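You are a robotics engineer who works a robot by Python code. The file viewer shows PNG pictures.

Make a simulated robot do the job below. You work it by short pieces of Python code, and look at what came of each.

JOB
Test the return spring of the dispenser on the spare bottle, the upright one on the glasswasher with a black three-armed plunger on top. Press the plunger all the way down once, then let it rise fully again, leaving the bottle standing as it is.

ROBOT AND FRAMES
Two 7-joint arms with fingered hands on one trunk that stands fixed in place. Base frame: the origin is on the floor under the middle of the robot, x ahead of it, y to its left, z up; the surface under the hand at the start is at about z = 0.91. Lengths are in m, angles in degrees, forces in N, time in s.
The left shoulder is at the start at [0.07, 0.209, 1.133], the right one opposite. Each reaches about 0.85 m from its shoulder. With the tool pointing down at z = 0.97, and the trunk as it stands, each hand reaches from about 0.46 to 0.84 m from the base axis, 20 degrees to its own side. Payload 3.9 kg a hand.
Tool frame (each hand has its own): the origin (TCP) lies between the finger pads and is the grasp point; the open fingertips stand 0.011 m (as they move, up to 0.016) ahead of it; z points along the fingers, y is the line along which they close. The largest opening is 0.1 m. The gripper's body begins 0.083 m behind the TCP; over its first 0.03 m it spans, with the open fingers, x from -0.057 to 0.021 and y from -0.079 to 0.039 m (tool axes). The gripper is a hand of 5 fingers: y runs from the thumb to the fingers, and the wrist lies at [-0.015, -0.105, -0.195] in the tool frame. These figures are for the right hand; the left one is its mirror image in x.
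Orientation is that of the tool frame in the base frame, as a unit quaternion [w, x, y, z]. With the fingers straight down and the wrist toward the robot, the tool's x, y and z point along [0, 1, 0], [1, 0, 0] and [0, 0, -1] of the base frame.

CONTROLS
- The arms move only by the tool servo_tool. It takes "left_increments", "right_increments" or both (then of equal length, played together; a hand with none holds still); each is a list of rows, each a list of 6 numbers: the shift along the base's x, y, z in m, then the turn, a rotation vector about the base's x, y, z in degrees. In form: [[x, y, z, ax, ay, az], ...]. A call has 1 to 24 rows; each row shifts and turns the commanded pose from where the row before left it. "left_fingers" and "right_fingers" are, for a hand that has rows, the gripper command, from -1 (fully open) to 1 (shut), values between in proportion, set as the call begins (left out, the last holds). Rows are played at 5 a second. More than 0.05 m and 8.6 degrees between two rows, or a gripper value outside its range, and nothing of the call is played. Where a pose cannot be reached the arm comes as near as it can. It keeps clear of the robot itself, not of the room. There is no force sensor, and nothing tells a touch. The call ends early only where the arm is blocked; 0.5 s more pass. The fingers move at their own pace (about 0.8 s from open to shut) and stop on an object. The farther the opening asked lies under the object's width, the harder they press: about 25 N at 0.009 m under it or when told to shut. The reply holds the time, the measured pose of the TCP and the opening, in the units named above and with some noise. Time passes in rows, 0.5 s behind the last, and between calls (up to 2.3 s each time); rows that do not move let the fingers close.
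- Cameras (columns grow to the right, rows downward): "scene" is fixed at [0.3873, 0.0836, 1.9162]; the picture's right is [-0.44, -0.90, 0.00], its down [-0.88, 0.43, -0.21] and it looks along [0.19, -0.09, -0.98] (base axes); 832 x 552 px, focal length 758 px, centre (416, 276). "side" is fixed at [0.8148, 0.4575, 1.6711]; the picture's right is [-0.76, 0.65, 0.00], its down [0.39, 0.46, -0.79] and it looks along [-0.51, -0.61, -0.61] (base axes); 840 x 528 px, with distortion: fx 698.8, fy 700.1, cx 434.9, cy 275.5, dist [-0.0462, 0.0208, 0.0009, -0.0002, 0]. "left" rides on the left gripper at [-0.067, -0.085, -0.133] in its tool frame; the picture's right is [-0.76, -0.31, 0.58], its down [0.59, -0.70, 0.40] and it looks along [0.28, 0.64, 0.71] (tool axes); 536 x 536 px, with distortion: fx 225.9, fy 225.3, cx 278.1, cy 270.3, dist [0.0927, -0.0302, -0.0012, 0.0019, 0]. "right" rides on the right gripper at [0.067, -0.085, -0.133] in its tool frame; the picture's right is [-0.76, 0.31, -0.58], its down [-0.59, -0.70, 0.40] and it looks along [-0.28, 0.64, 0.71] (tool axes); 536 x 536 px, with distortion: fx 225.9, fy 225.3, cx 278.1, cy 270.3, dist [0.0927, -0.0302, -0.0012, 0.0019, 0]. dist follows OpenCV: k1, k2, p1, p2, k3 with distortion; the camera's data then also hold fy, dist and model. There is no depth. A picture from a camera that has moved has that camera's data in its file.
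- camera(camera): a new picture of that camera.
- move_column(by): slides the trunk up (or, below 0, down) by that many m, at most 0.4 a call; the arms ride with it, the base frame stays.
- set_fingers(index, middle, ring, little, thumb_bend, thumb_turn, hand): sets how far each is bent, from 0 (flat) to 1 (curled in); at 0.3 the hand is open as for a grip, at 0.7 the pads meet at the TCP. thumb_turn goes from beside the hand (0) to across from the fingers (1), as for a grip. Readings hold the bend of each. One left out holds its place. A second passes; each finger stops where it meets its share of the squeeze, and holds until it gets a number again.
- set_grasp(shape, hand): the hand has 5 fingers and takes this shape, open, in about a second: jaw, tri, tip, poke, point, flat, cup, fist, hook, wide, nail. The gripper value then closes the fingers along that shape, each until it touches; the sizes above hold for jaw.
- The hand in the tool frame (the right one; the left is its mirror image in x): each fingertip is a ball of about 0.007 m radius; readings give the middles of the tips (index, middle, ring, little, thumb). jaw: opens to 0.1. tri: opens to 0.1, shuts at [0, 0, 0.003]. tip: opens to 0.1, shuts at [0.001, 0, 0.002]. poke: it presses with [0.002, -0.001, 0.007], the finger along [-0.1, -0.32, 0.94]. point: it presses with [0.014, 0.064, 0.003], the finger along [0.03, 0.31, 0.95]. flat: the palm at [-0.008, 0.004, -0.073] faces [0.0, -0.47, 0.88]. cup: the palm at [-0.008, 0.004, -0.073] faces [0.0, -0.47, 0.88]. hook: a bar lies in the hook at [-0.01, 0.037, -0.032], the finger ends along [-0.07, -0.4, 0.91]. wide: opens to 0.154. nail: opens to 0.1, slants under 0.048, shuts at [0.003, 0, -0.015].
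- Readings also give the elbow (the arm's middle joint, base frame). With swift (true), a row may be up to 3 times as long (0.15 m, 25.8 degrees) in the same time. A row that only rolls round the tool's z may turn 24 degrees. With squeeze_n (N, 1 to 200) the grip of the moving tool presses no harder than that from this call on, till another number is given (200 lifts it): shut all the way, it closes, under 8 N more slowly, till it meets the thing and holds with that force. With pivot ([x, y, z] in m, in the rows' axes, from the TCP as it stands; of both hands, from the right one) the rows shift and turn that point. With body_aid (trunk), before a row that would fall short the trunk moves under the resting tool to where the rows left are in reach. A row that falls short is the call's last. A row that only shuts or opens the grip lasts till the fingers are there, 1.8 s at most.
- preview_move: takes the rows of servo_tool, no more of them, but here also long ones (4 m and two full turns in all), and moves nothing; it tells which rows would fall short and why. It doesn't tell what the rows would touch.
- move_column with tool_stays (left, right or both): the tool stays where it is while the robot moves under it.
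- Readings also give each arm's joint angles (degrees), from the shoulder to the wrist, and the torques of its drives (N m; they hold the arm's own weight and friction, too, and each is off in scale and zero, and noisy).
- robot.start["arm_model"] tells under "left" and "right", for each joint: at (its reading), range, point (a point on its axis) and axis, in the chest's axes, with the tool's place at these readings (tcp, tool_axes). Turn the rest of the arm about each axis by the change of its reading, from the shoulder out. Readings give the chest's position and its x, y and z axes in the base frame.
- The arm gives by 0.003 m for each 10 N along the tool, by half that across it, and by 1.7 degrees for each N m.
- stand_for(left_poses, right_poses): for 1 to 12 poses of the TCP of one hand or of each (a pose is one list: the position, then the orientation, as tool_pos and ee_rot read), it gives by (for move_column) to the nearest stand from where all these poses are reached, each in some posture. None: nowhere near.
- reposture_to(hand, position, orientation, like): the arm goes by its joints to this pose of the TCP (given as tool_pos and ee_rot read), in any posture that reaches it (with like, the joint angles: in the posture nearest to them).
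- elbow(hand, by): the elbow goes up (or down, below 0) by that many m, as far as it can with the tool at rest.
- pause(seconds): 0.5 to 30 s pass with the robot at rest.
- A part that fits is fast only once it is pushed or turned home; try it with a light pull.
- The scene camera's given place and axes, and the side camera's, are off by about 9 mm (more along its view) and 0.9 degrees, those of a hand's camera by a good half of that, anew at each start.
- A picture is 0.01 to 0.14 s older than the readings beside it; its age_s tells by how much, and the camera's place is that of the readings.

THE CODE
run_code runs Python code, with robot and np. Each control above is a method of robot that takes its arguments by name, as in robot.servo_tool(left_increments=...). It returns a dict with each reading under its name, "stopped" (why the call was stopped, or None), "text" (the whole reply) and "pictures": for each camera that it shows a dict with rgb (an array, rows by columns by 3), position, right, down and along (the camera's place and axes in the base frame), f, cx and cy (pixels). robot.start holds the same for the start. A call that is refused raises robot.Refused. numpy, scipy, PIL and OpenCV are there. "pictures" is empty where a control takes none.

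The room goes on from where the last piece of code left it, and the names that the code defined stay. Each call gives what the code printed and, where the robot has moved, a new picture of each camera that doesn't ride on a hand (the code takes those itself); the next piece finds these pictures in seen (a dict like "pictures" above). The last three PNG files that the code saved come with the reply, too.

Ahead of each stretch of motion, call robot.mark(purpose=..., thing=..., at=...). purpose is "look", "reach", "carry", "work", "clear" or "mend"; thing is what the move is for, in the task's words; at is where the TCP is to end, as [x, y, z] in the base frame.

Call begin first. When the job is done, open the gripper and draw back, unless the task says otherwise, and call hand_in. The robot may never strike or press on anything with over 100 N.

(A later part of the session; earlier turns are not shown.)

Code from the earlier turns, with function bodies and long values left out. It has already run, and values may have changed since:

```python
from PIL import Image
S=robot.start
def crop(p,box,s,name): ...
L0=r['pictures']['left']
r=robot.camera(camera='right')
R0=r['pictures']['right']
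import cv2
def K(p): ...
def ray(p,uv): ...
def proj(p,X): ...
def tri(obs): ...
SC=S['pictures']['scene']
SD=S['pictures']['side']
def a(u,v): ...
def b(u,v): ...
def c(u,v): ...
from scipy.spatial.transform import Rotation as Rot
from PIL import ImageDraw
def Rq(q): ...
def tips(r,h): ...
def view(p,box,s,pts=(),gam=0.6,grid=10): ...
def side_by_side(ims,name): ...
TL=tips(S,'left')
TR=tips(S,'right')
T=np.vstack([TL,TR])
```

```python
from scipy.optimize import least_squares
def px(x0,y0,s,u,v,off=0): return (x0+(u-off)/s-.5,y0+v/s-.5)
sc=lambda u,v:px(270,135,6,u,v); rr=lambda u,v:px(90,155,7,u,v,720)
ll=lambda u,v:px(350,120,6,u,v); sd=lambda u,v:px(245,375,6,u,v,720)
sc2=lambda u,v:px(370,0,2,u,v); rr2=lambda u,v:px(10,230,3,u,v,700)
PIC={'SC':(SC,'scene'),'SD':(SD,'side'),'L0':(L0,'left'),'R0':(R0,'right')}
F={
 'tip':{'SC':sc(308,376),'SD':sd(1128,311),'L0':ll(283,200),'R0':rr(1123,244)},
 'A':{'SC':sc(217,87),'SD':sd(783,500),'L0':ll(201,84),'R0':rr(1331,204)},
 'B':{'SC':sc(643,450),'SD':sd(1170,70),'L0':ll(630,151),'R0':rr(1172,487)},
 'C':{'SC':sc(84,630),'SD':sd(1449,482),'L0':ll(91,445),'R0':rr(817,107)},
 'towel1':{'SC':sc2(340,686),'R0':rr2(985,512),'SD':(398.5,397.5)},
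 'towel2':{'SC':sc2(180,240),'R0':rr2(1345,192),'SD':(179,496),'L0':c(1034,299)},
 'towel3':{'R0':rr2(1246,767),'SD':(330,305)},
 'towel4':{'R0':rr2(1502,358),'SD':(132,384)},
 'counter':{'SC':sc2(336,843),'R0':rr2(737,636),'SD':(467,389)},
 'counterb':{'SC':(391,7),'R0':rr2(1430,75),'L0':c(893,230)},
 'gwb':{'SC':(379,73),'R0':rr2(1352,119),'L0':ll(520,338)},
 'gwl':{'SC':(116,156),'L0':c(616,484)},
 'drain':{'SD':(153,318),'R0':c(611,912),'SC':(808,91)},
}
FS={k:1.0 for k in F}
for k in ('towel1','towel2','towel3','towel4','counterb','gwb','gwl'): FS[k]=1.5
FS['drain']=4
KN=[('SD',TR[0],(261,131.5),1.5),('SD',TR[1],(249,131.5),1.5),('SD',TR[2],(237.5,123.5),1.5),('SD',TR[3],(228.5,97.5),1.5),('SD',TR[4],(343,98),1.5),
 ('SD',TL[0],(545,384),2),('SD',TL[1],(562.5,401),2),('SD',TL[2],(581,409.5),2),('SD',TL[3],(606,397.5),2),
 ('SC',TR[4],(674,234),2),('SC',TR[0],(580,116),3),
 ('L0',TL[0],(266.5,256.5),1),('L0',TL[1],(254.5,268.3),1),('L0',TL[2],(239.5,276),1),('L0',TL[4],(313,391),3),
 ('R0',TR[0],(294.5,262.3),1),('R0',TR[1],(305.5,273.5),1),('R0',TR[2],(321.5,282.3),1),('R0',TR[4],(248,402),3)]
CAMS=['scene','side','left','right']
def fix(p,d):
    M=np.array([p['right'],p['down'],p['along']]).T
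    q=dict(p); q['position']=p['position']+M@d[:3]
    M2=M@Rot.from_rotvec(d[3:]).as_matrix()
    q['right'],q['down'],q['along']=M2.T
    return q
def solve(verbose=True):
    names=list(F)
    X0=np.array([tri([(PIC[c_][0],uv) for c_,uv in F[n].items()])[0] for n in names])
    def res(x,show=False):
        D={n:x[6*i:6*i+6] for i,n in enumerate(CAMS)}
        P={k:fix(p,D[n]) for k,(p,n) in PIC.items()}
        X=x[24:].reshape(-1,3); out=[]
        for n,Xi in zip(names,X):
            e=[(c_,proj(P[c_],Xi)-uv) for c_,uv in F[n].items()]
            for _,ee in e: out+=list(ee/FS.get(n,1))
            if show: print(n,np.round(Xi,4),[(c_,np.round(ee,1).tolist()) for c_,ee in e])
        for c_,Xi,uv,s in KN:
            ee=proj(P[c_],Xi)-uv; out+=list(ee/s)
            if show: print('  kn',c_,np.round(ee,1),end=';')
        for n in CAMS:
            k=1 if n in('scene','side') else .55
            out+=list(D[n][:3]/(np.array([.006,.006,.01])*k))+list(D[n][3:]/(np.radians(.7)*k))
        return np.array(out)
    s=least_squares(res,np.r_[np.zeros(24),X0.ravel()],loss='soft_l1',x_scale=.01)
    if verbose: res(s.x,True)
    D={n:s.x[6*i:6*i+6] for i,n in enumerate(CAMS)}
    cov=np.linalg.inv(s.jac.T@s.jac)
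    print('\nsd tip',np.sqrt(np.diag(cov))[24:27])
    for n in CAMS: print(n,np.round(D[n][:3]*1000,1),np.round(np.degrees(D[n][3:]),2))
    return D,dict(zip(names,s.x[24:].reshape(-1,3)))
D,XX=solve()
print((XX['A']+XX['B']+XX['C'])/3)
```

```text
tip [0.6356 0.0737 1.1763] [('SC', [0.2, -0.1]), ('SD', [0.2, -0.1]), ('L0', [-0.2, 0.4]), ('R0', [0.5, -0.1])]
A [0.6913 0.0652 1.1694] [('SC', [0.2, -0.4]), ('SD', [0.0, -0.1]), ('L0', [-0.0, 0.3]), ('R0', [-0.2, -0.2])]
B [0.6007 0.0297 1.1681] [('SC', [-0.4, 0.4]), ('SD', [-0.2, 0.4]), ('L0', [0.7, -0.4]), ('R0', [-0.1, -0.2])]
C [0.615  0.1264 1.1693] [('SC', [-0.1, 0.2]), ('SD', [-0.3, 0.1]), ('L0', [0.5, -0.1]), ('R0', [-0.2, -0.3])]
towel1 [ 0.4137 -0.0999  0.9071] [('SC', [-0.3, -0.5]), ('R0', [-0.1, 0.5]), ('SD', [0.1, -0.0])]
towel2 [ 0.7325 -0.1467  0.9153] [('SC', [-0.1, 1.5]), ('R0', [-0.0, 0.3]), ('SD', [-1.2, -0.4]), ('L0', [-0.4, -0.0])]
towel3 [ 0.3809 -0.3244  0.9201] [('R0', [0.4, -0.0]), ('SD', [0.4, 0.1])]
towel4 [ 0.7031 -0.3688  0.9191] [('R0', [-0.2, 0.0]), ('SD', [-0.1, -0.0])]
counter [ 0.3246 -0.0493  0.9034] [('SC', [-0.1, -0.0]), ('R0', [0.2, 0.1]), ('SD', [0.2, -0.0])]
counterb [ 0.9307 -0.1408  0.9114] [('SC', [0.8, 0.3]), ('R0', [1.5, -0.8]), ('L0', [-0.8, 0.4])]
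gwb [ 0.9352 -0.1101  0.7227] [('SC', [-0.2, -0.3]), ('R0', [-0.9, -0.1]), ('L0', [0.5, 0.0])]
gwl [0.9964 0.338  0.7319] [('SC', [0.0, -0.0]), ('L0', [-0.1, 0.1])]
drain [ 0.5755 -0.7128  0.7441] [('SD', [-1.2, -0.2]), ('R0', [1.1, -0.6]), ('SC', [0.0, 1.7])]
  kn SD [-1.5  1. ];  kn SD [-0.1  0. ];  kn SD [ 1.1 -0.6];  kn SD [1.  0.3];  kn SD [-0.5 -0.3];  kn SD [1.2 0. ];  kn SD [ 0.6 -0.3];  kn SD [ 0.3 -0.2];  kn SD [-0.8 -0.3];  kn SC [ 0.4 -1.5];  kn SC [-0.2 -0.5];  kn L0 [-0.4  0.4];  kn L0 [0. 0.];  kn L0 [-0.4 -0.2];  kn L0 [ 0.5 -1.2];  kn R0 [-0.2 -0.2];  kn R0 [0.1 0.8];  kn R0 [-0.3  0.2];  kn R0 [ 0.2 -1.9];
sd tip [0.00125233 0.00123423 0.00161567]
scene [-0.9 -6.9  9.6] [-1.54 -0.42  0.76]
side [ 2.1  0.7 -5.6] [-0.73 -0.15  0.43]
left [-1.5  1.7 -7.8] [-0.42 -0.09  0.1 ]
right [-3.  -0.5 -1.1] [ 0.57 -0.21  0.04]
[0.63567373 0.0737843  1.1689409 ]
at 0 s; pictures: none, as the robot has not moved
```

```python
TIP=XX['tip']
robot.mark(purpose='reach',thing='plunger of the dispenser on the spare bottle',at=[0.635,0.074,1.205])
r=robot.set_grasp(shape='poke',hand='left')
print(r['text'])
r=robot.camera(camera='left'); L1=r['pictures']['left']; r1=r
view(fix(L1,D['left']),(150,100,480,430),3,list(tips(r,'left'))+[TIP,[TIP[0],TIP[1],0.727]],grid=20).save('a.png')
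```

```text
time: 1.6
left_tool_pos: [0.4587, 0.235, 1.2777]
left_ee_rot: [0.0, 0.666, 0.746, 0.0]
left_opening: 0.0
left_shape: poke
left_bend: [0.7, 0.88, 0.9, 0.91, 1.0, 0.93]
left_fingertips: [[-0.0034, 0.0071, 0.0023], [0.0085, -0.0092, -0.028], [0.024, -0.0144, -0.0339], [0.0355, -0.0133, -0.0411], [-0.0111, 0.0012, -0.0351]]
left_joint angles: [165.2, 55.8, 59.2, 101.6, 71.7, 110.5, -170.6]
left_joint torques: [10.67, -6.41, 4.18, -4.9, -0.41, -0.32, -0.03]
left_elbow: [0.131, 0.4335, 1.3079]
right_tool_pos: [0.4885, -0.1405, 1.3618]
right_ee_rot: [0.001, 0.665, 0.747, 0.0]
right_opening: 0.0994
right_shape: jaw
right_bend: [0.3, 0.3, 0.3, 0.3, 0.3, 0.98]
right_fingertips: [[0.006, 0.0556, -0.0001], [-0.0115, 0.0568, 0.0042], [-0.0279, 0.057, 0.0], [-0.0433, 0.053, -0.0213], [0.0005, -0.0573, 0.0024]]
right_joint angles: [164.3, 31.5, 57.1, 75.8, -21.3, -103.8, 61.6]
right_joint torques: [11.01, -2.8, 4.34, -5.51, -0.3, 0.26, 0.11]
right_elbow: [0.155, -0.3372, 1.3799]
trunk travel left (down, up): [-0.775, 0.065]
chest position: [0.0001, 0.0006, 1.1343]
chest axes: [[1.0, 0.0, 0.0001], [0.0, 1.0, 0.0], [-0.0001, 0.0, 1.0]]
Traceback (most recent call last):
  File "code6", line 7, in <module>
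    view(fix(L1,D['left']),(150,100,480,430),3,list(tips(r,'left'))+[TIP,[TIP[0],TIP[1],0.727]],grid=20).save('a.png')
                                                    ~~~~^^^^^^^^^^
  File "code3", line 5, in tips
    def tips(r,h): return np.array(r[h+'_tool_pos'])+np.array(r[h+'_fingertips'])@Rq(r[h+'_ee_rot']).T
                                   ~^^^^^^^^^^^^^^^
KeyError: 'left_tool_pos'
at 2 s; pictures: scene, side
```

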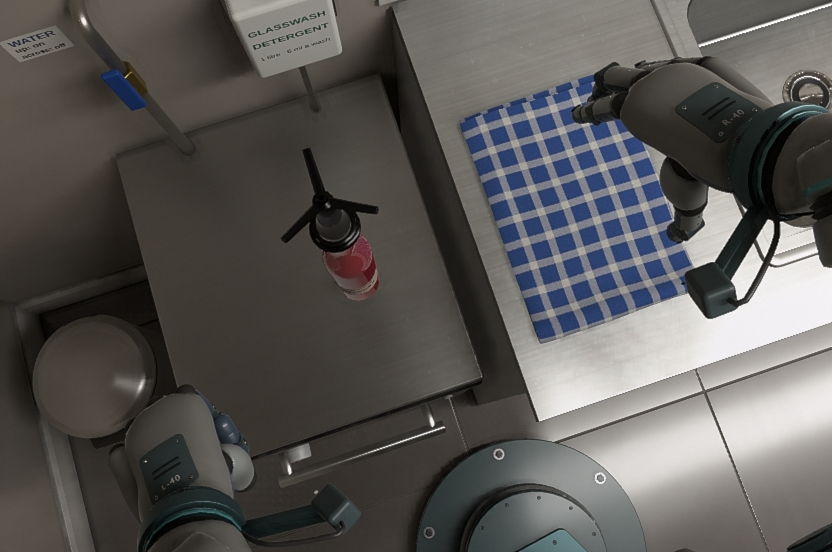

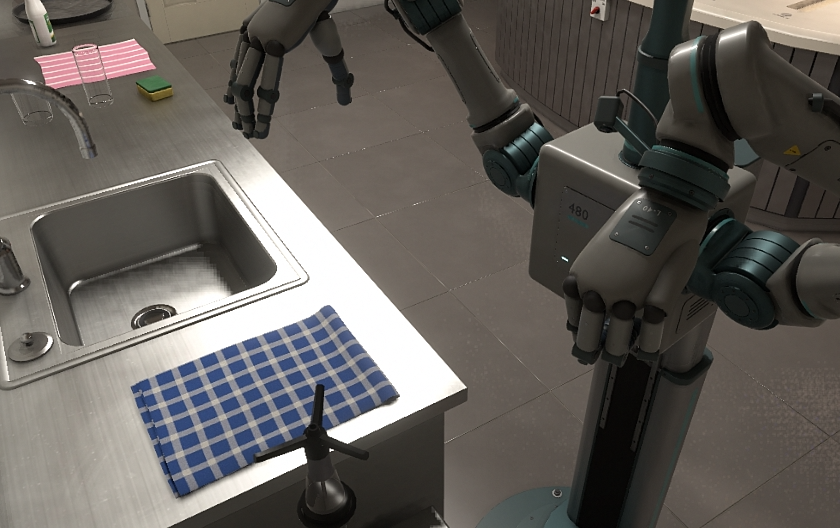

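```python
st={'left_tool_pos':[0.4587,0.235,1.2777],'left_ee_rot':[0.0,0.666,0.746,0.0],'left_fingertips':[[-0.0034,0.0071,0.0023],[0.0085,-0.0092,-0.028],[0.024,-0.0144,-0.0339],[0.0355,-0.0133,-0.0411],[-0.0111,0.0012,-0.0351]]}
view(fix(L1,D['left']),(150,100,480,430),3,list(tips(st,'left'))+[TIP,[TIP[0],TIP[1],0.727]],grid=20).save('a.png')
view(fix(seen['side'],D['side']),(540,260,700,400),6,list(tips(st,'left'))).save('b.png')
R0t=Rq(st['left_ee_rot']);p0=np.array(st['left_tool_pos'])
def ori(yaw,tilt):
    B=np.array([[0,1,0],[1,0,0],[0,0,-1.]]).T
    return Rot.from_euler('z',yaw,degrees=True).as_matrix()@Rot.from_euler('y',-tilt,degrees=True).as_matrix()@B
ft=np.array(st['left_fingertips'][0])
for yaw in (6.5,-10,-25,-40):
  for tilt in (0,10):
    Rt=ori(yaw,tilt); pt=TIP+[0,0,.007+.02]-Rt@ft
    rv=Rot.from_matrix(Rt@R0t.T).as_rotvec(degrees=True)
    r=robot.preview_move(left_increments=[list(pt-p0)+list(rv),[0,0,-.05,0,0,0]])
    print(yaw,tilt,np.round(Rt[:,2],2),r['text'])
```

```text
6.5 0 [ 0.  0. -1.] every row is in reach
left fingertips at the last pose, as now bent (base frame): [[0.636, 0.074, 1.153], [0.619, 0.084, 1.183], [0.612, 0.099, 1.189], [0.612, 0.111, 1.196], [0.63, 0.065, 1.19]]
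6.5 10 [ 0.17  0.02 -0.98] every row is in reach
left fingertips at the last pose, as now bent (base frame): [[0.636, 0.074, 1.153], [0.614, 0.084, 1.18], [0.606, 0.098, 1.185], [0.605, 0.11, 1.192], [0.624, 0.065, 1.188]]
-10 0 [ 0.  0. -1.] every row is in reach
left fingertips at the last pose, as now bent (base frame): [[0.636, 0.074, 1.153], [0.623, 0.089, 1.183], [0.62, 0.104, 1.189], [0.623, 0.116, 1.196], [0.628, 0.068, 1.19]]
-10 10 [ 0.17 -0.03 -0.98] every row is in reach
left fingertips at the last pose, as now bent (base frame): [[0.636, 0.074, 1.153], [0.618, 0.09, 1.18], [0.614, 0.106, 1.185], [0.616, 0.117, 1.192], [0.622, 0.069, 1.188]]
-25 0 [ 0.  0. -1.] left hand would fall short: row 1, 2 (row 1: joint 7 at its end (1 is at the shoulder); short by 0.124 m and 17.0 degrees; another posture of the arm reaches the last pose; with body_aid the robot looks for a place from which the rows are in reach)
left fingertips at the last pose, as now bent (base frame): [[0.636, 0.074, 1.153], [0.627, 0.092, 1.183], [0.629, 0.108, 1.189], [0.635, 0.118, 1.196], [0.627, 0.07, 1.19]]
-25 10 [ 0.16 -0.07 -0.98] left hand would fall short: row 1 (row 1: joint 7 at its end (1 is at the shoulder); short by 0.032 m and 4.0 degrees; another posture of the arm reaches the last pose; with body_aid the robot looks for a place from which the rows are in reach)
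left fingertips at the last pose, as now bent (base frame): [[0.636, 0.074, 1.153], [0.622, 0.094, 1.18], [0.623, 0.11, 1.185], [0.628, 0.121, 1.192], [0.621, 0.073, 1.188]]
-40 0 [ 0.  0. -1.] left hand would fall short: row 1, 2 (row 1: joint 1, 7 at its end (1 is at the shoulder); short by 0.189 m and 36.0 degrees; another posture of the arm reaches the last pose; with body_aid the robot looks for a place from which the rows are in reach)
left fingertips at the last pose, as now bent (base frame): [[0.636, 0.074, 1.153], [0.632, 0.094, 1.183], [0.638, 0.108, 1.189], [0.646, 0.117, 1.196], [0.626, 0.073, 1.19]]
-40 10 [ 0.13 -0.11 -0.98] left hand would fall short: row 1, 2 (row 1: joint 7 at its end (1 is at the shoulder); short by 0.156 m and 31.0 degrees; another posture of the arm reaches the last pose; with body_aid the robot looks for a place from which the rows are in reach)
left fingertips at the last pose, as now bent (base frame): [[0.636, 0.074, 1.153], [0.628, 0.097, 1.18], [0.633, 0.112, 1.185], [0.641, 0.122, 1.192], [0.621, 0.077, 1.188]]
at 2 s; pictures: scene, side, a.png, b.png
```

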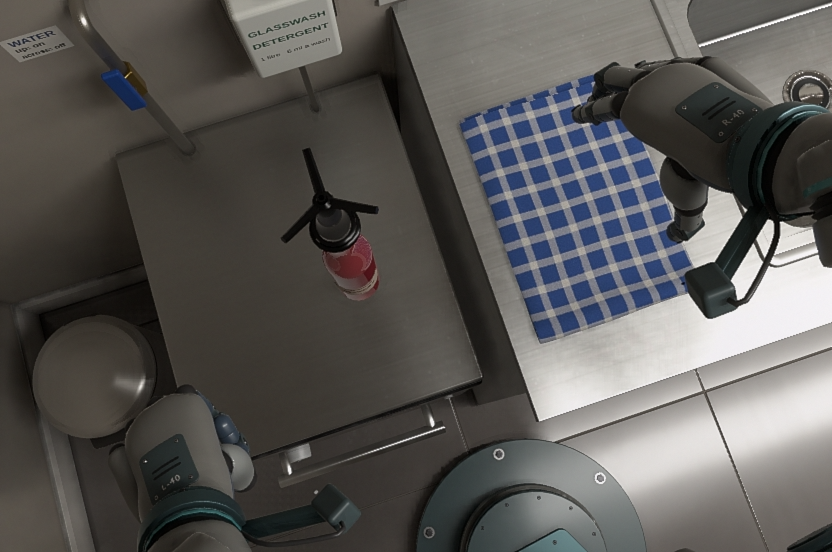

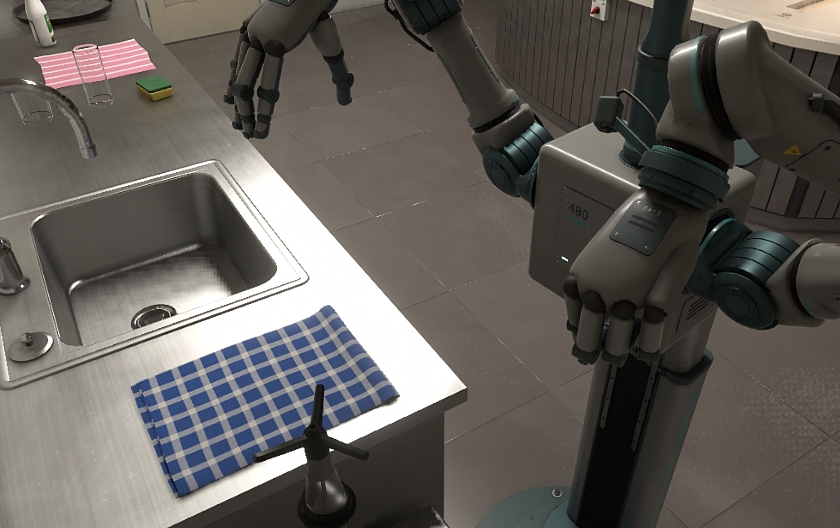

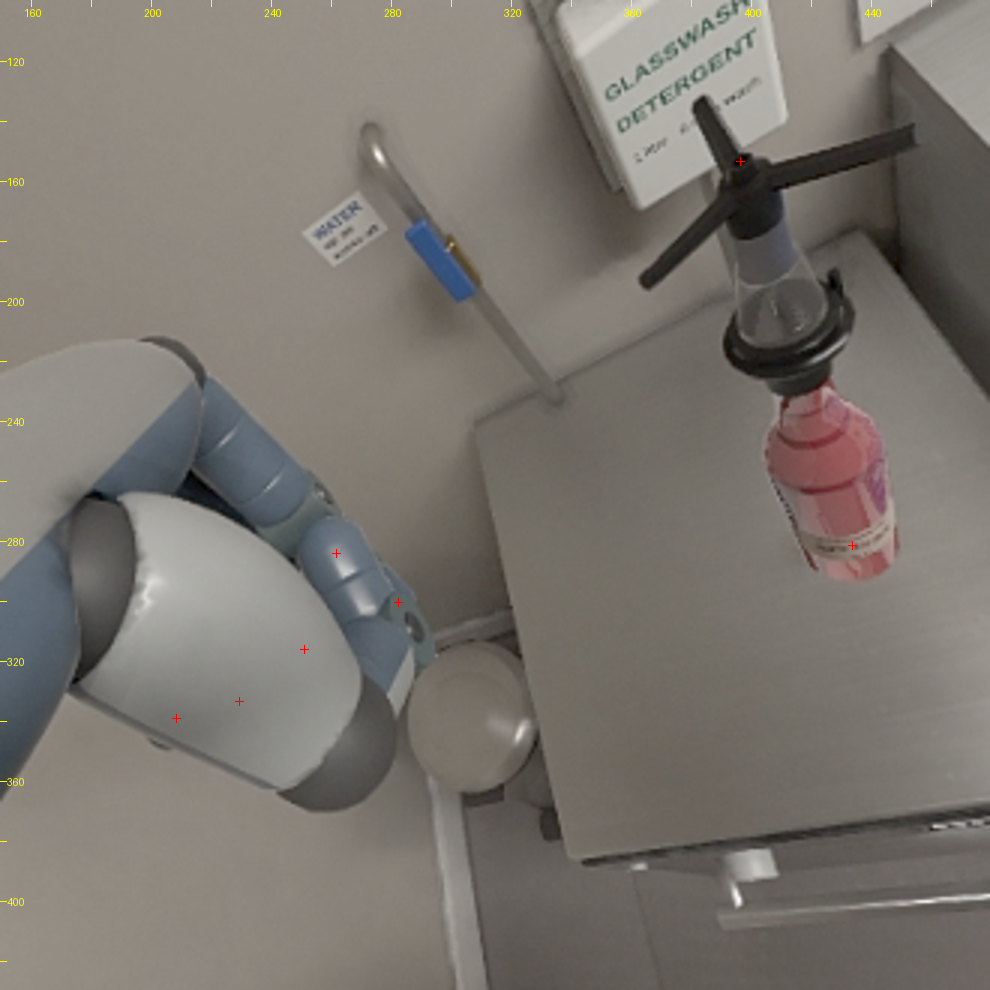

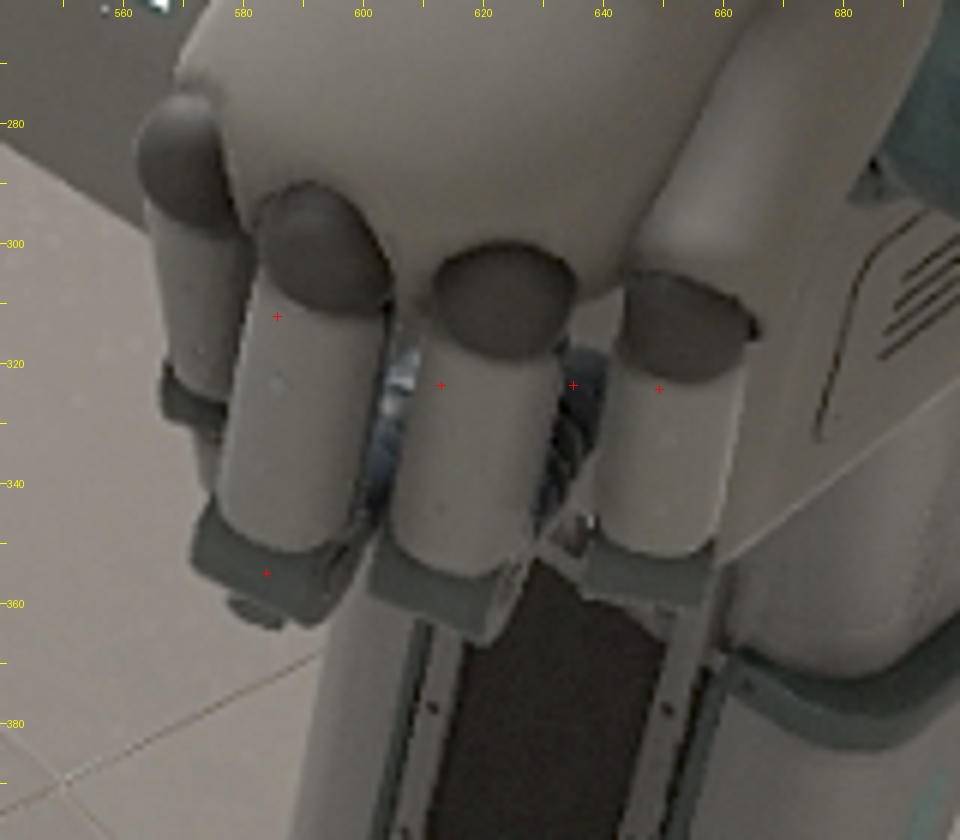

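```python
f=np.array([0.1,-0.32,0.94]);f/=np.linalg.norm(f)
B=ori(6.5,0)
al=Rot.align_vectors([[0,0,-1]],[B@f])[0].as_matrix()
Rt=al@B
print(np.round(Rt,3))
hover=TIP+[0,0,.007+.025]-Rt@ft
rv=Rot.from_matrix(Rt@R0t.T).as_rotvec(degrees=True)
n=12
t=np.linspace(0,1,n+1); s=t*t*(3-2*t)
P=np.array([(1-u)**2*p0+2*u*(1-u)*np.array([hover[0]-.02,hover[1]+.02,p0[2]-.01])+u*u*hover for u in s])
rows=[list(map(float,np.r_[P[i+1]-P[i],rv*(s[i+1]-s[i])])) for i in range(n)]
print(np.round(np.linalg.norm(np.diff(P,axis=0),axis=1),3))
pv=robot.preview_move(left_increments=rows+[[0,0,-.06,0,0,0]]);print(pv['text'])
if 'every row is in reach' in pv['text']:
    robot.mark(purpose='reach',thing='plunger of the dispenser on the spare bottle',at=[float(v) for v in hover])
    rH=robot.servo_tool(left_increments=rows);print(rH['text'])
    print('hover',hover,'tip',tips(rH,'left')[0])
    L2=robot.camera(camera='left')['pictures']['left'];R2=robot.camera(camera='right')['pictures']['right']
    pts=[tips(rH,'left')[0],TIP,XX['A'],XX['B'],XX['C']]
    view(fix(L2,D['left']),(200,180,450,430),4,pts).save('a.png')
    view(fix(R2,D['right']),(70,120,220,310),5,pts).save('b.png')
```

```text
[[-0.096  0.939  0.33 ]
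 [ 0.99   0.124 -0.063]
 [-0.1    0.321 -0.942]]
[0.008 0.021 0.03  0.035 0.035 0.032 0.028 0.022 0.017 0.012 0.007 0.003]
every row is in reach
left fingertips at the last pose, as now bent (base frame): [[0.636, 0.074, 1.148], [0.61, 0.086, 1.17], [0.602, 0.101, 1.173], [0.599, 0.113, 1.178], [0.618, 0.068, 1.181]]
time: 4.5
left_tool_pos: [0.6278, 0.0761, 1.2074]
left_ee_rot: [0.146, 0.655, 0.736, 0.089]
left_opening: 0.0
left_shape: poke
left_bend: [0.72, 0.91, 0.94, 0.96, 1.0, 1.0]
left_fingertips: [[-0.003, 0.0017, 0.0001], [0.0088, -0.0117, -0.0323], [0.0238, -0.0163, -0.0412], [0.0337, -0.0169, -0.0487], [-0.0075, -0.0025, -0.039]]
left_joint angles: [137.5, 34.2, 67.7, 94.8, 57.3, 77.0, -129.2]
left_joint torques: [18.02, -0.44, 5.08, -4.47, -0.82, -0.39, 0.03]
left_elbow: [0.2503, 0.3498, 1.313]
right_tool_pos: [0.4887, -0.1406, 1.3617]
right_ee_rot: [0.001, 0.665, 0.747, 0.0]
right_opening: 0.0994
right_shape: jaw
right_bend: [0.3, 0.3, 0.3, 0.3, 0.3, 0.98]
right_fingertips: [[0.006, 0.0556, -0.0001], [-0.0115, 0.0568, 0.0042], [-0.0279, 0.057, 0.0], [-0.0433, 0.053, -0.0213], [0.0005, -0.0573, 0.0024]]
right_joint angles: [164.3, 31.4, 57.1, 75.6, -21.2, -103.9, 61.6]
right_joint torques: [10.93, -2.75, 4.43, -5.53, -0.31, 0.27, 0.12]
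right_elbow: [0.1549, -0.3365, 1.3782]
left joints allow a turn about the tool's z of: [30.0, -100.0]
trunk travel left (down, up): [-0.775, 0.065]
chest position: [0.0004, 0.002, 1.1333]
chest axes: [[1.0, 0.0, 0.0], [0.0, 1.0, 0.0], [0.0, 0.0, 1.0]]
hover [0.62780375 0.07636672 1.20781014] tip [0.62972595 0.07333773 1.2081487 ]
at 4 s; pictures: scene, side, a.png, b.png
```

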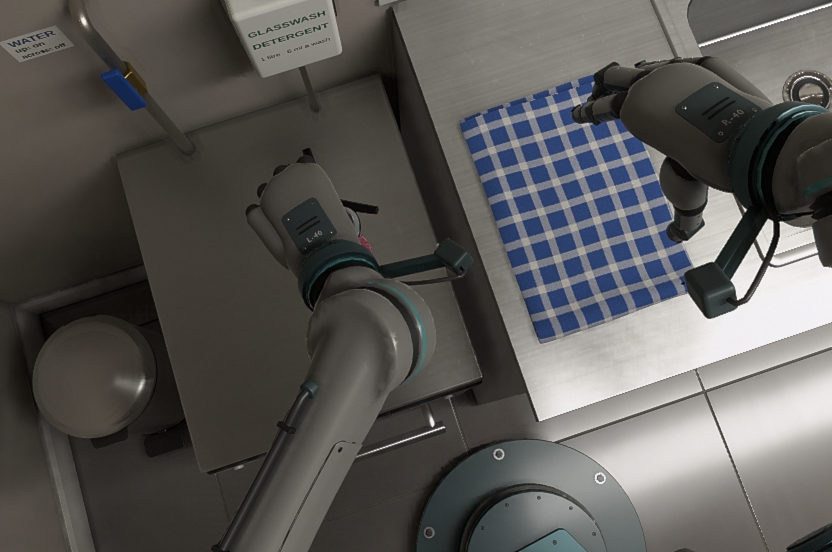

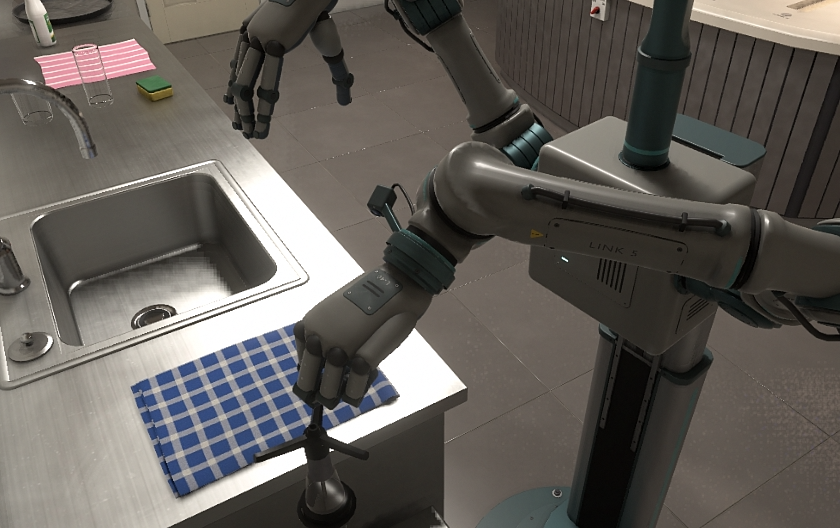

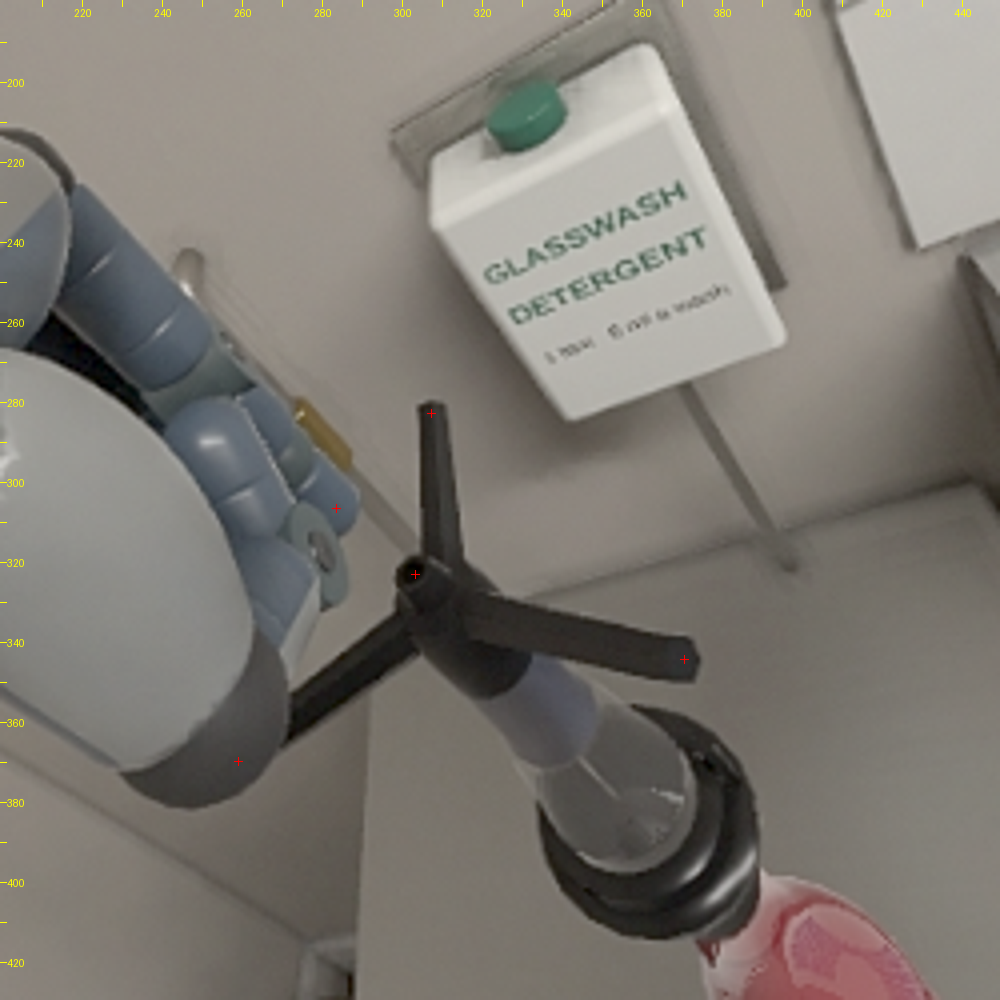

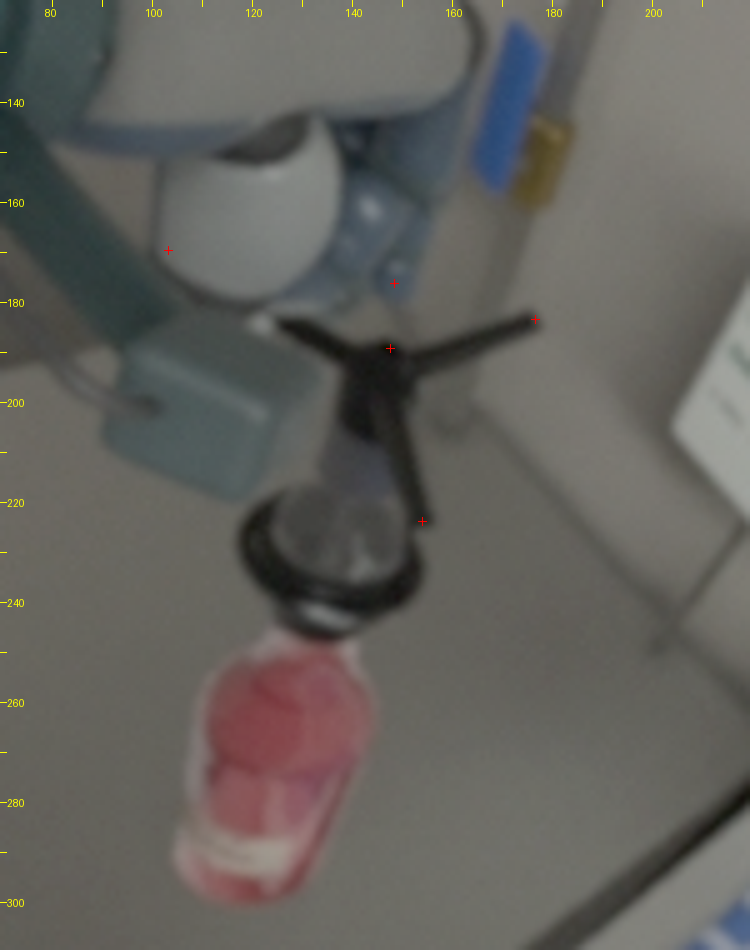

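```python
AM=S['arm_model']['left']
def jac(r):
    q=np.radians(np.array(r['left_joint angles'])-np.array(AM['at']))
    Rm=np.eye(3);tm=np.zeros(3);ax=[];pt=[]
    for i in range(7):
        a_=Rm@np.array(AM['axis'][i]);p_=Rm@np.array(AM['point'][i])+tm
        ax.append(a_);pt.append(p_)
        Ri=Rot.from_rotvec(a_/np.linalg.norm(a_)*q[i]).as_matrix()
        Rm=Ri@Rm;tm=Ri@(tm-p_)+p_
    tcp=Rm@np.array(AM['tcp'])+tm
    return np.array([np.cross(a_,tcp-p_) for a_,p_ in zip(ax,pt)])
def force(r,ref):
    dt=np.array(r['left_joint torques'])-np.array(ref['left_joint torques'])
    return -np.linalg.lstsq(jac(r),dt,rcond=None)[0]
cmd=hover.copy(); LOG=[]
def go(rows):
    global cmd
    r=robot.servo_tool(left_increments=[[float(v) for v in w]+[0,0,0] for w in rows])
    cmd=cmd+np.sum(rows,axis=0)
    l=robot.camera(camera='left')['pictures']['left'];s_=robot.camera(camera='side')['pictures']['side']
    tp=tips(r,'left')[0]
    LOG.append(dict(r=r,L=l,SD=s_,cmd=cmd.copy(),tip=tp))
    print('t',r['time'],'stopped',r['stopped'],'lag mm',np.round((np.array(r['left_tool_pos'])-cmd)*1000,1),'tip',np.round(tp,4),'depth mm',round((TIP[2]+.007-tp[2])*1000,1),'ft',r['left_fingertips'][0],'F',np.round(force(r,rH),1),'rot',r['left_ee_rot'],r['left_joint torques'])
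    return r
def show(e):
    dz=min(0,e['tip'][2]-.007-TIP[2])
    pts=[e['tip']]+[XX[k]+[0,0,dz] for k in ('tip','A','B','C')]
    side_by_side([view(fix(e['L'],D['left']),(240,240,420,420),5,pts),view(fix(e['SD'],D['side']),(245,375,380,528),6,pts)],'a.png')
tp=tips(rH,'left')[0]
dx,dy=(TIP-tp)[:2]; dz=TIP[2]+.007-tp[2]
robot.mark(purpose='reach',thing='plunger of the dispenser on the spare bottle',at=[float(v) for v in cmd+[dx,dy,dz+.002]])
r=go([[dx*.5,dy*.5,(dz+.002)*.3],[dx*.4,dy*.4,(dz+.002)*.35],[dx*.1,dy*.1,(dz+.002)*.23],[0,0,(dz+.002)*.12]])
rC=r
if np.linalg.norm((LOG[-1]['tip']-TIP)[:2])<.0015:
    robot.mark(purpose='work',thing='plunger of the dispenser on the spare bottle',at=[float(v) for v in cmd+[0,0,-.008]])
    r=go([[0,0,-.002]]*4)
show(LOG[-1])
```

```text
t 5.7 stopped None lag mm [ 0.1  1.1 -0.3] tip [0.6356 0.0751 1.1853] depth mm -2.1 ft [-0.003, 0.0017, 0.0001] F [-0.4 -0.   0.3] rot [0.146, 0.655, 0.736, 0.089] [17.65, -0.27, 5.12, -4.54, -0.8, -0.39, -0.02]
t 6.7 stopped None lag mm [-0.1  1.2 -1.2] tip [0.6354 0.0752 1.1764] depth mm 6.8 ft [-0.003, 0.0017, 0.0001] F [-0.3  0.3  0.7] rot [0.146, 0.655, 0.736, 0.089] [17.37, -0.41, 5.16, -4.25, -0.79, -0.39, 0.01]
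at 7 s; pictures: scene, side, a.png
```

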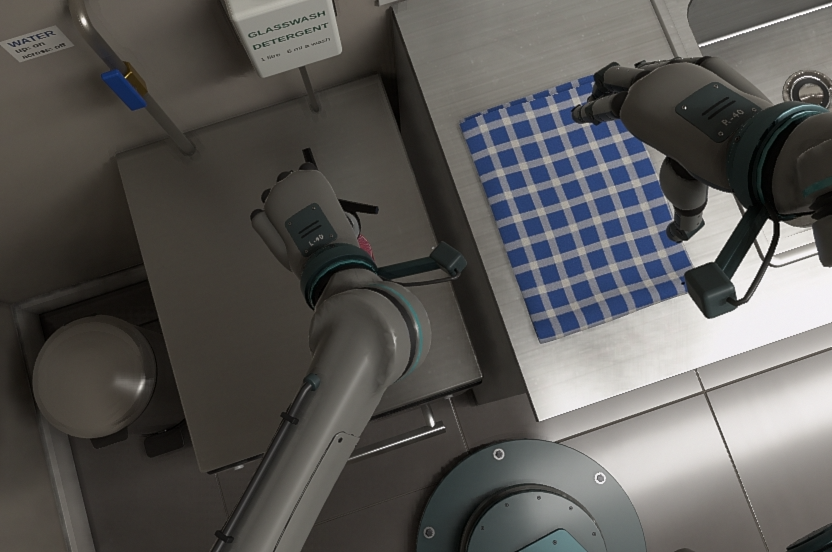

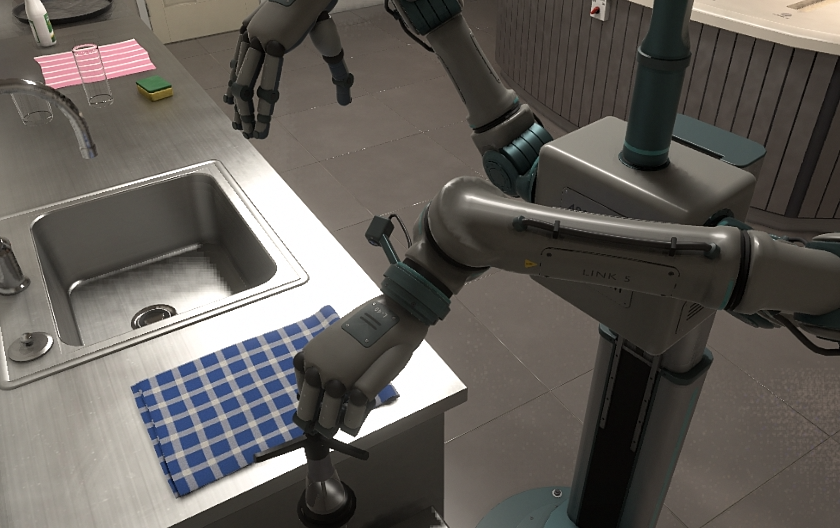

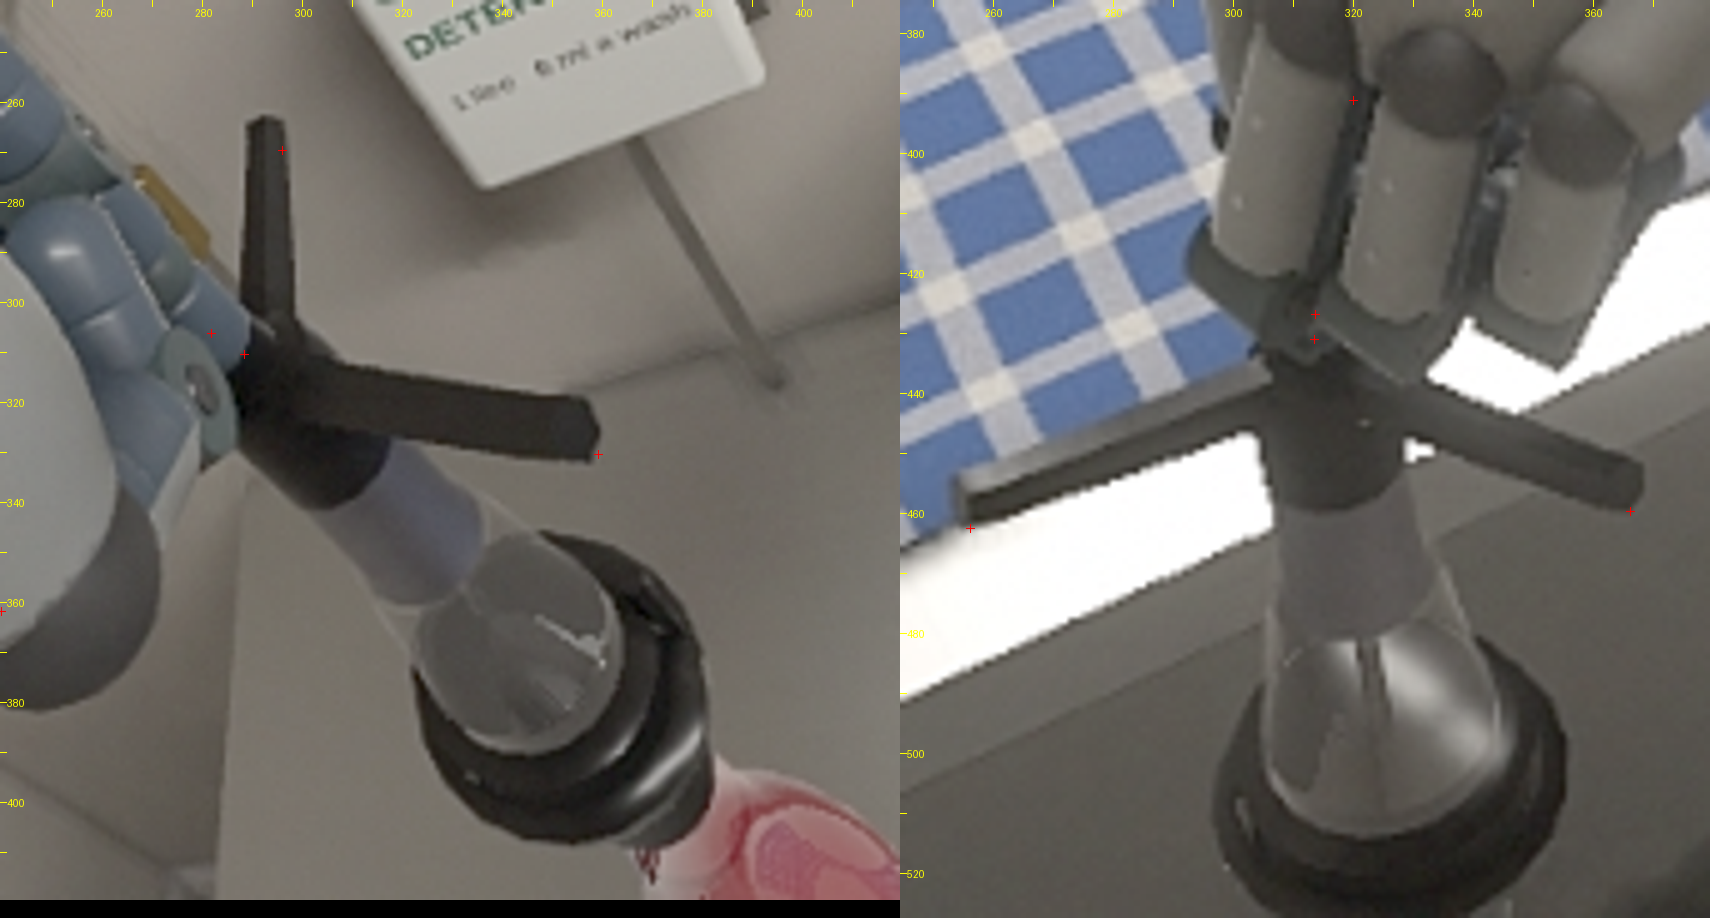

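```python
SDf=fix(SD,D['side'])
def gray(p): return ((p['rgb'].astype(np.float32).mean(2)/255)**.6).astype(np.float32)
def track(p,box,ref=SD,m=22):
    k=4
    g0=gray(ref);g=gray(p)
    g=cv2.copyMakeBorder(g,m,m,m,m,cv2.BORDER_REPLICATE)
    x0,y0,x1,y1=box
    t_=cv2.resize(g0[y0:y1,x0:x1],None,fx=k,fy=k,interpolation=cv2.INTER_CUBIC)
    w=cv2.resize(g[y0:y1+2*m,x0:x1+2*m],None,fx=k,fy=k,interpolation=cv2.INTER_CUBIC)
    c_=cv2.matchTemplate(w,t_,cv2.TM_CCOEFF_NORMED);_,mx,_,l=cv2.minMaxLoc(c_)
    return np.round([l[0]/k-m,l[1]/k-m,mx],2)
print('px per 10mm down: C',proj(SDf,XX['C']-[0,0,.01])-proj(SDf,XX['C']),'A',proj(SDf,XX['A']-[0,0,.01])-proj(SDf,XX['A']))
def trk(e): print(' armC',track(e['SD'],(352,447,373,463)),'hubedge',track(e['SD'],(308,452,327,464)),'ring',track(e['SD'],(294,490,360,524),m=8))
for e in LOG: trk(e)
robot.mark(purpose='work',thing='plunger of the dispenser on the spare bottle',at=[float(v) for v in cmd+[0,0,-.006]])
r=go([[0,-.0003,-.002]]*3);trk(LOG[-1]);show(LOG[-1])
```

```text
px per 10mm down: C [0.78497925 7.00498711] A [1.90271376 6.98721076]
 armC [ 0.   -0.25  0.95] hubedge [0.   0.   0.99] ring [0.   0.   0.99]
 armC [ 0.   -0.25  0.86] hubedge [0.   0.   0.99] ring [0.   0.   0.99]
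t 7.6 stopped None lag mm [-0.3  0.5  2.4] tip [0.6352 0.0736 1.1741] depth mm 9.2 ft [-0.003, 0.0017, 0.0001] F [-1.4  1.1  4.4] rot [0.147, 0.655, 0.736, 0.089] [14.84, -0.65, 4.3, -3.5, -0.23, -0.18, 0.04]
 armC [ 0.   -0.25  0.85] hubedge [0.   0.25 0.99] ring [-0.25 -0.25  0.99]
at 8 s; pictures: scene, side, a.png
```

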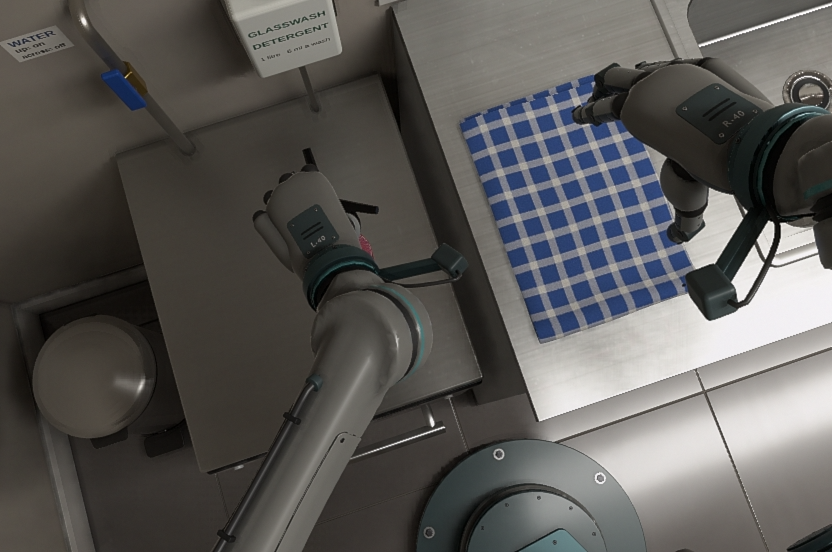

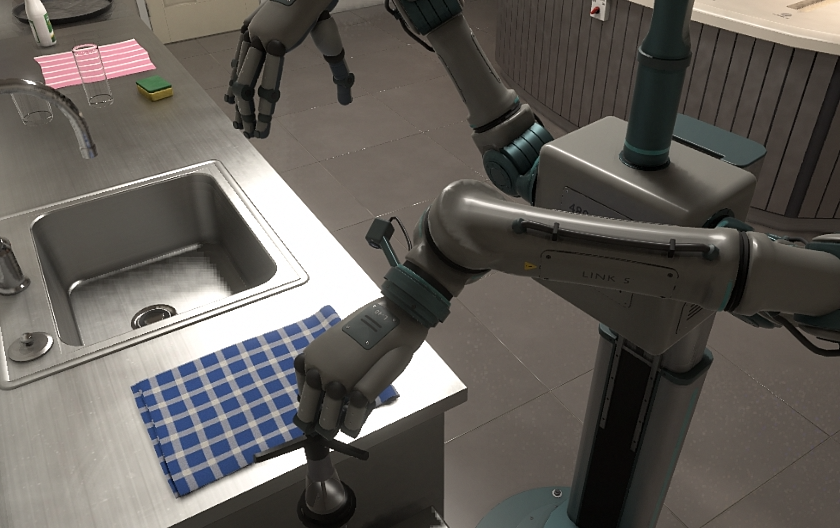

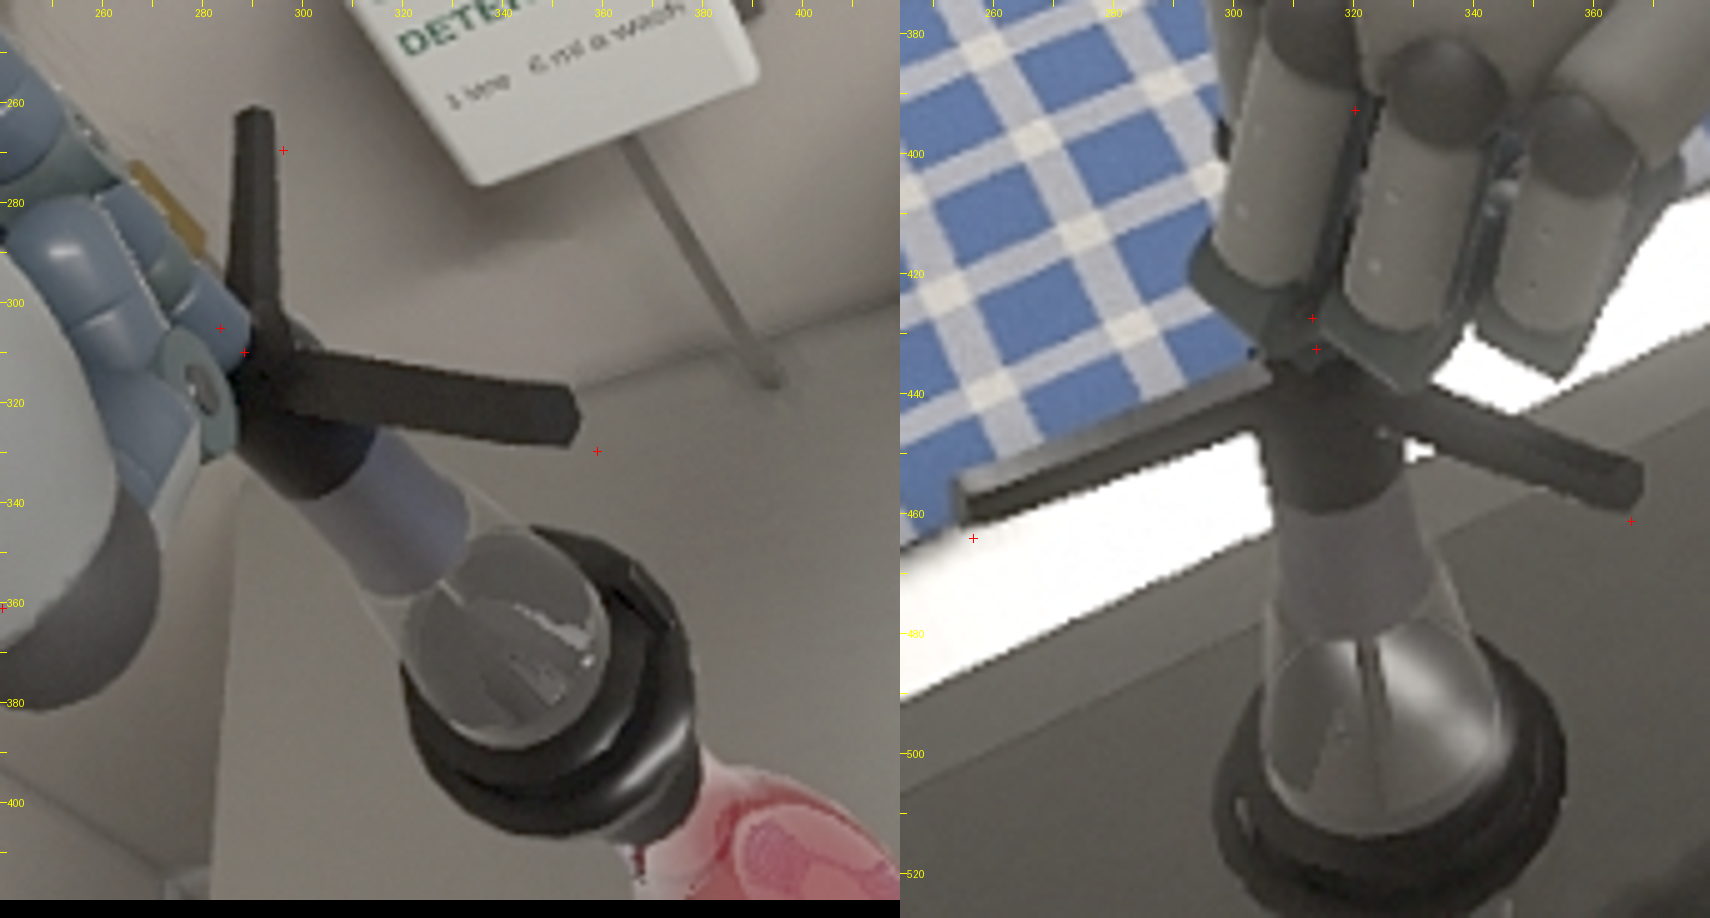

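```python
robot.mark(purpose='work',thing='plunger of the dispenser on the spare bottle',at=[float(v) for v in cmd+[0,0,-.009]])
r=go([[0,0,-.003]]*3);trk(LOG[-1]);show(LOG[-1])
```

```text
t 8.5 stopped None lag mm [-1.1  0.7  4.6] tip [0.6344 0.0738 1.1673] depth mm 16.0 ft [-0.003, 0.0017, 0.0001] F [-2.8  2.1  8.5] rot [0.149, 0.656, 0.734, 0.091] [11.99, -1.0, 3.46, -2.63, 0.1, 0.13, -0.05]
 armC [0.25 4.25 0.76] hubedge [0.75 5.   0.99] ring [0.   0.   0.99]
at 9 s; pictures: scene, side, a.png
```

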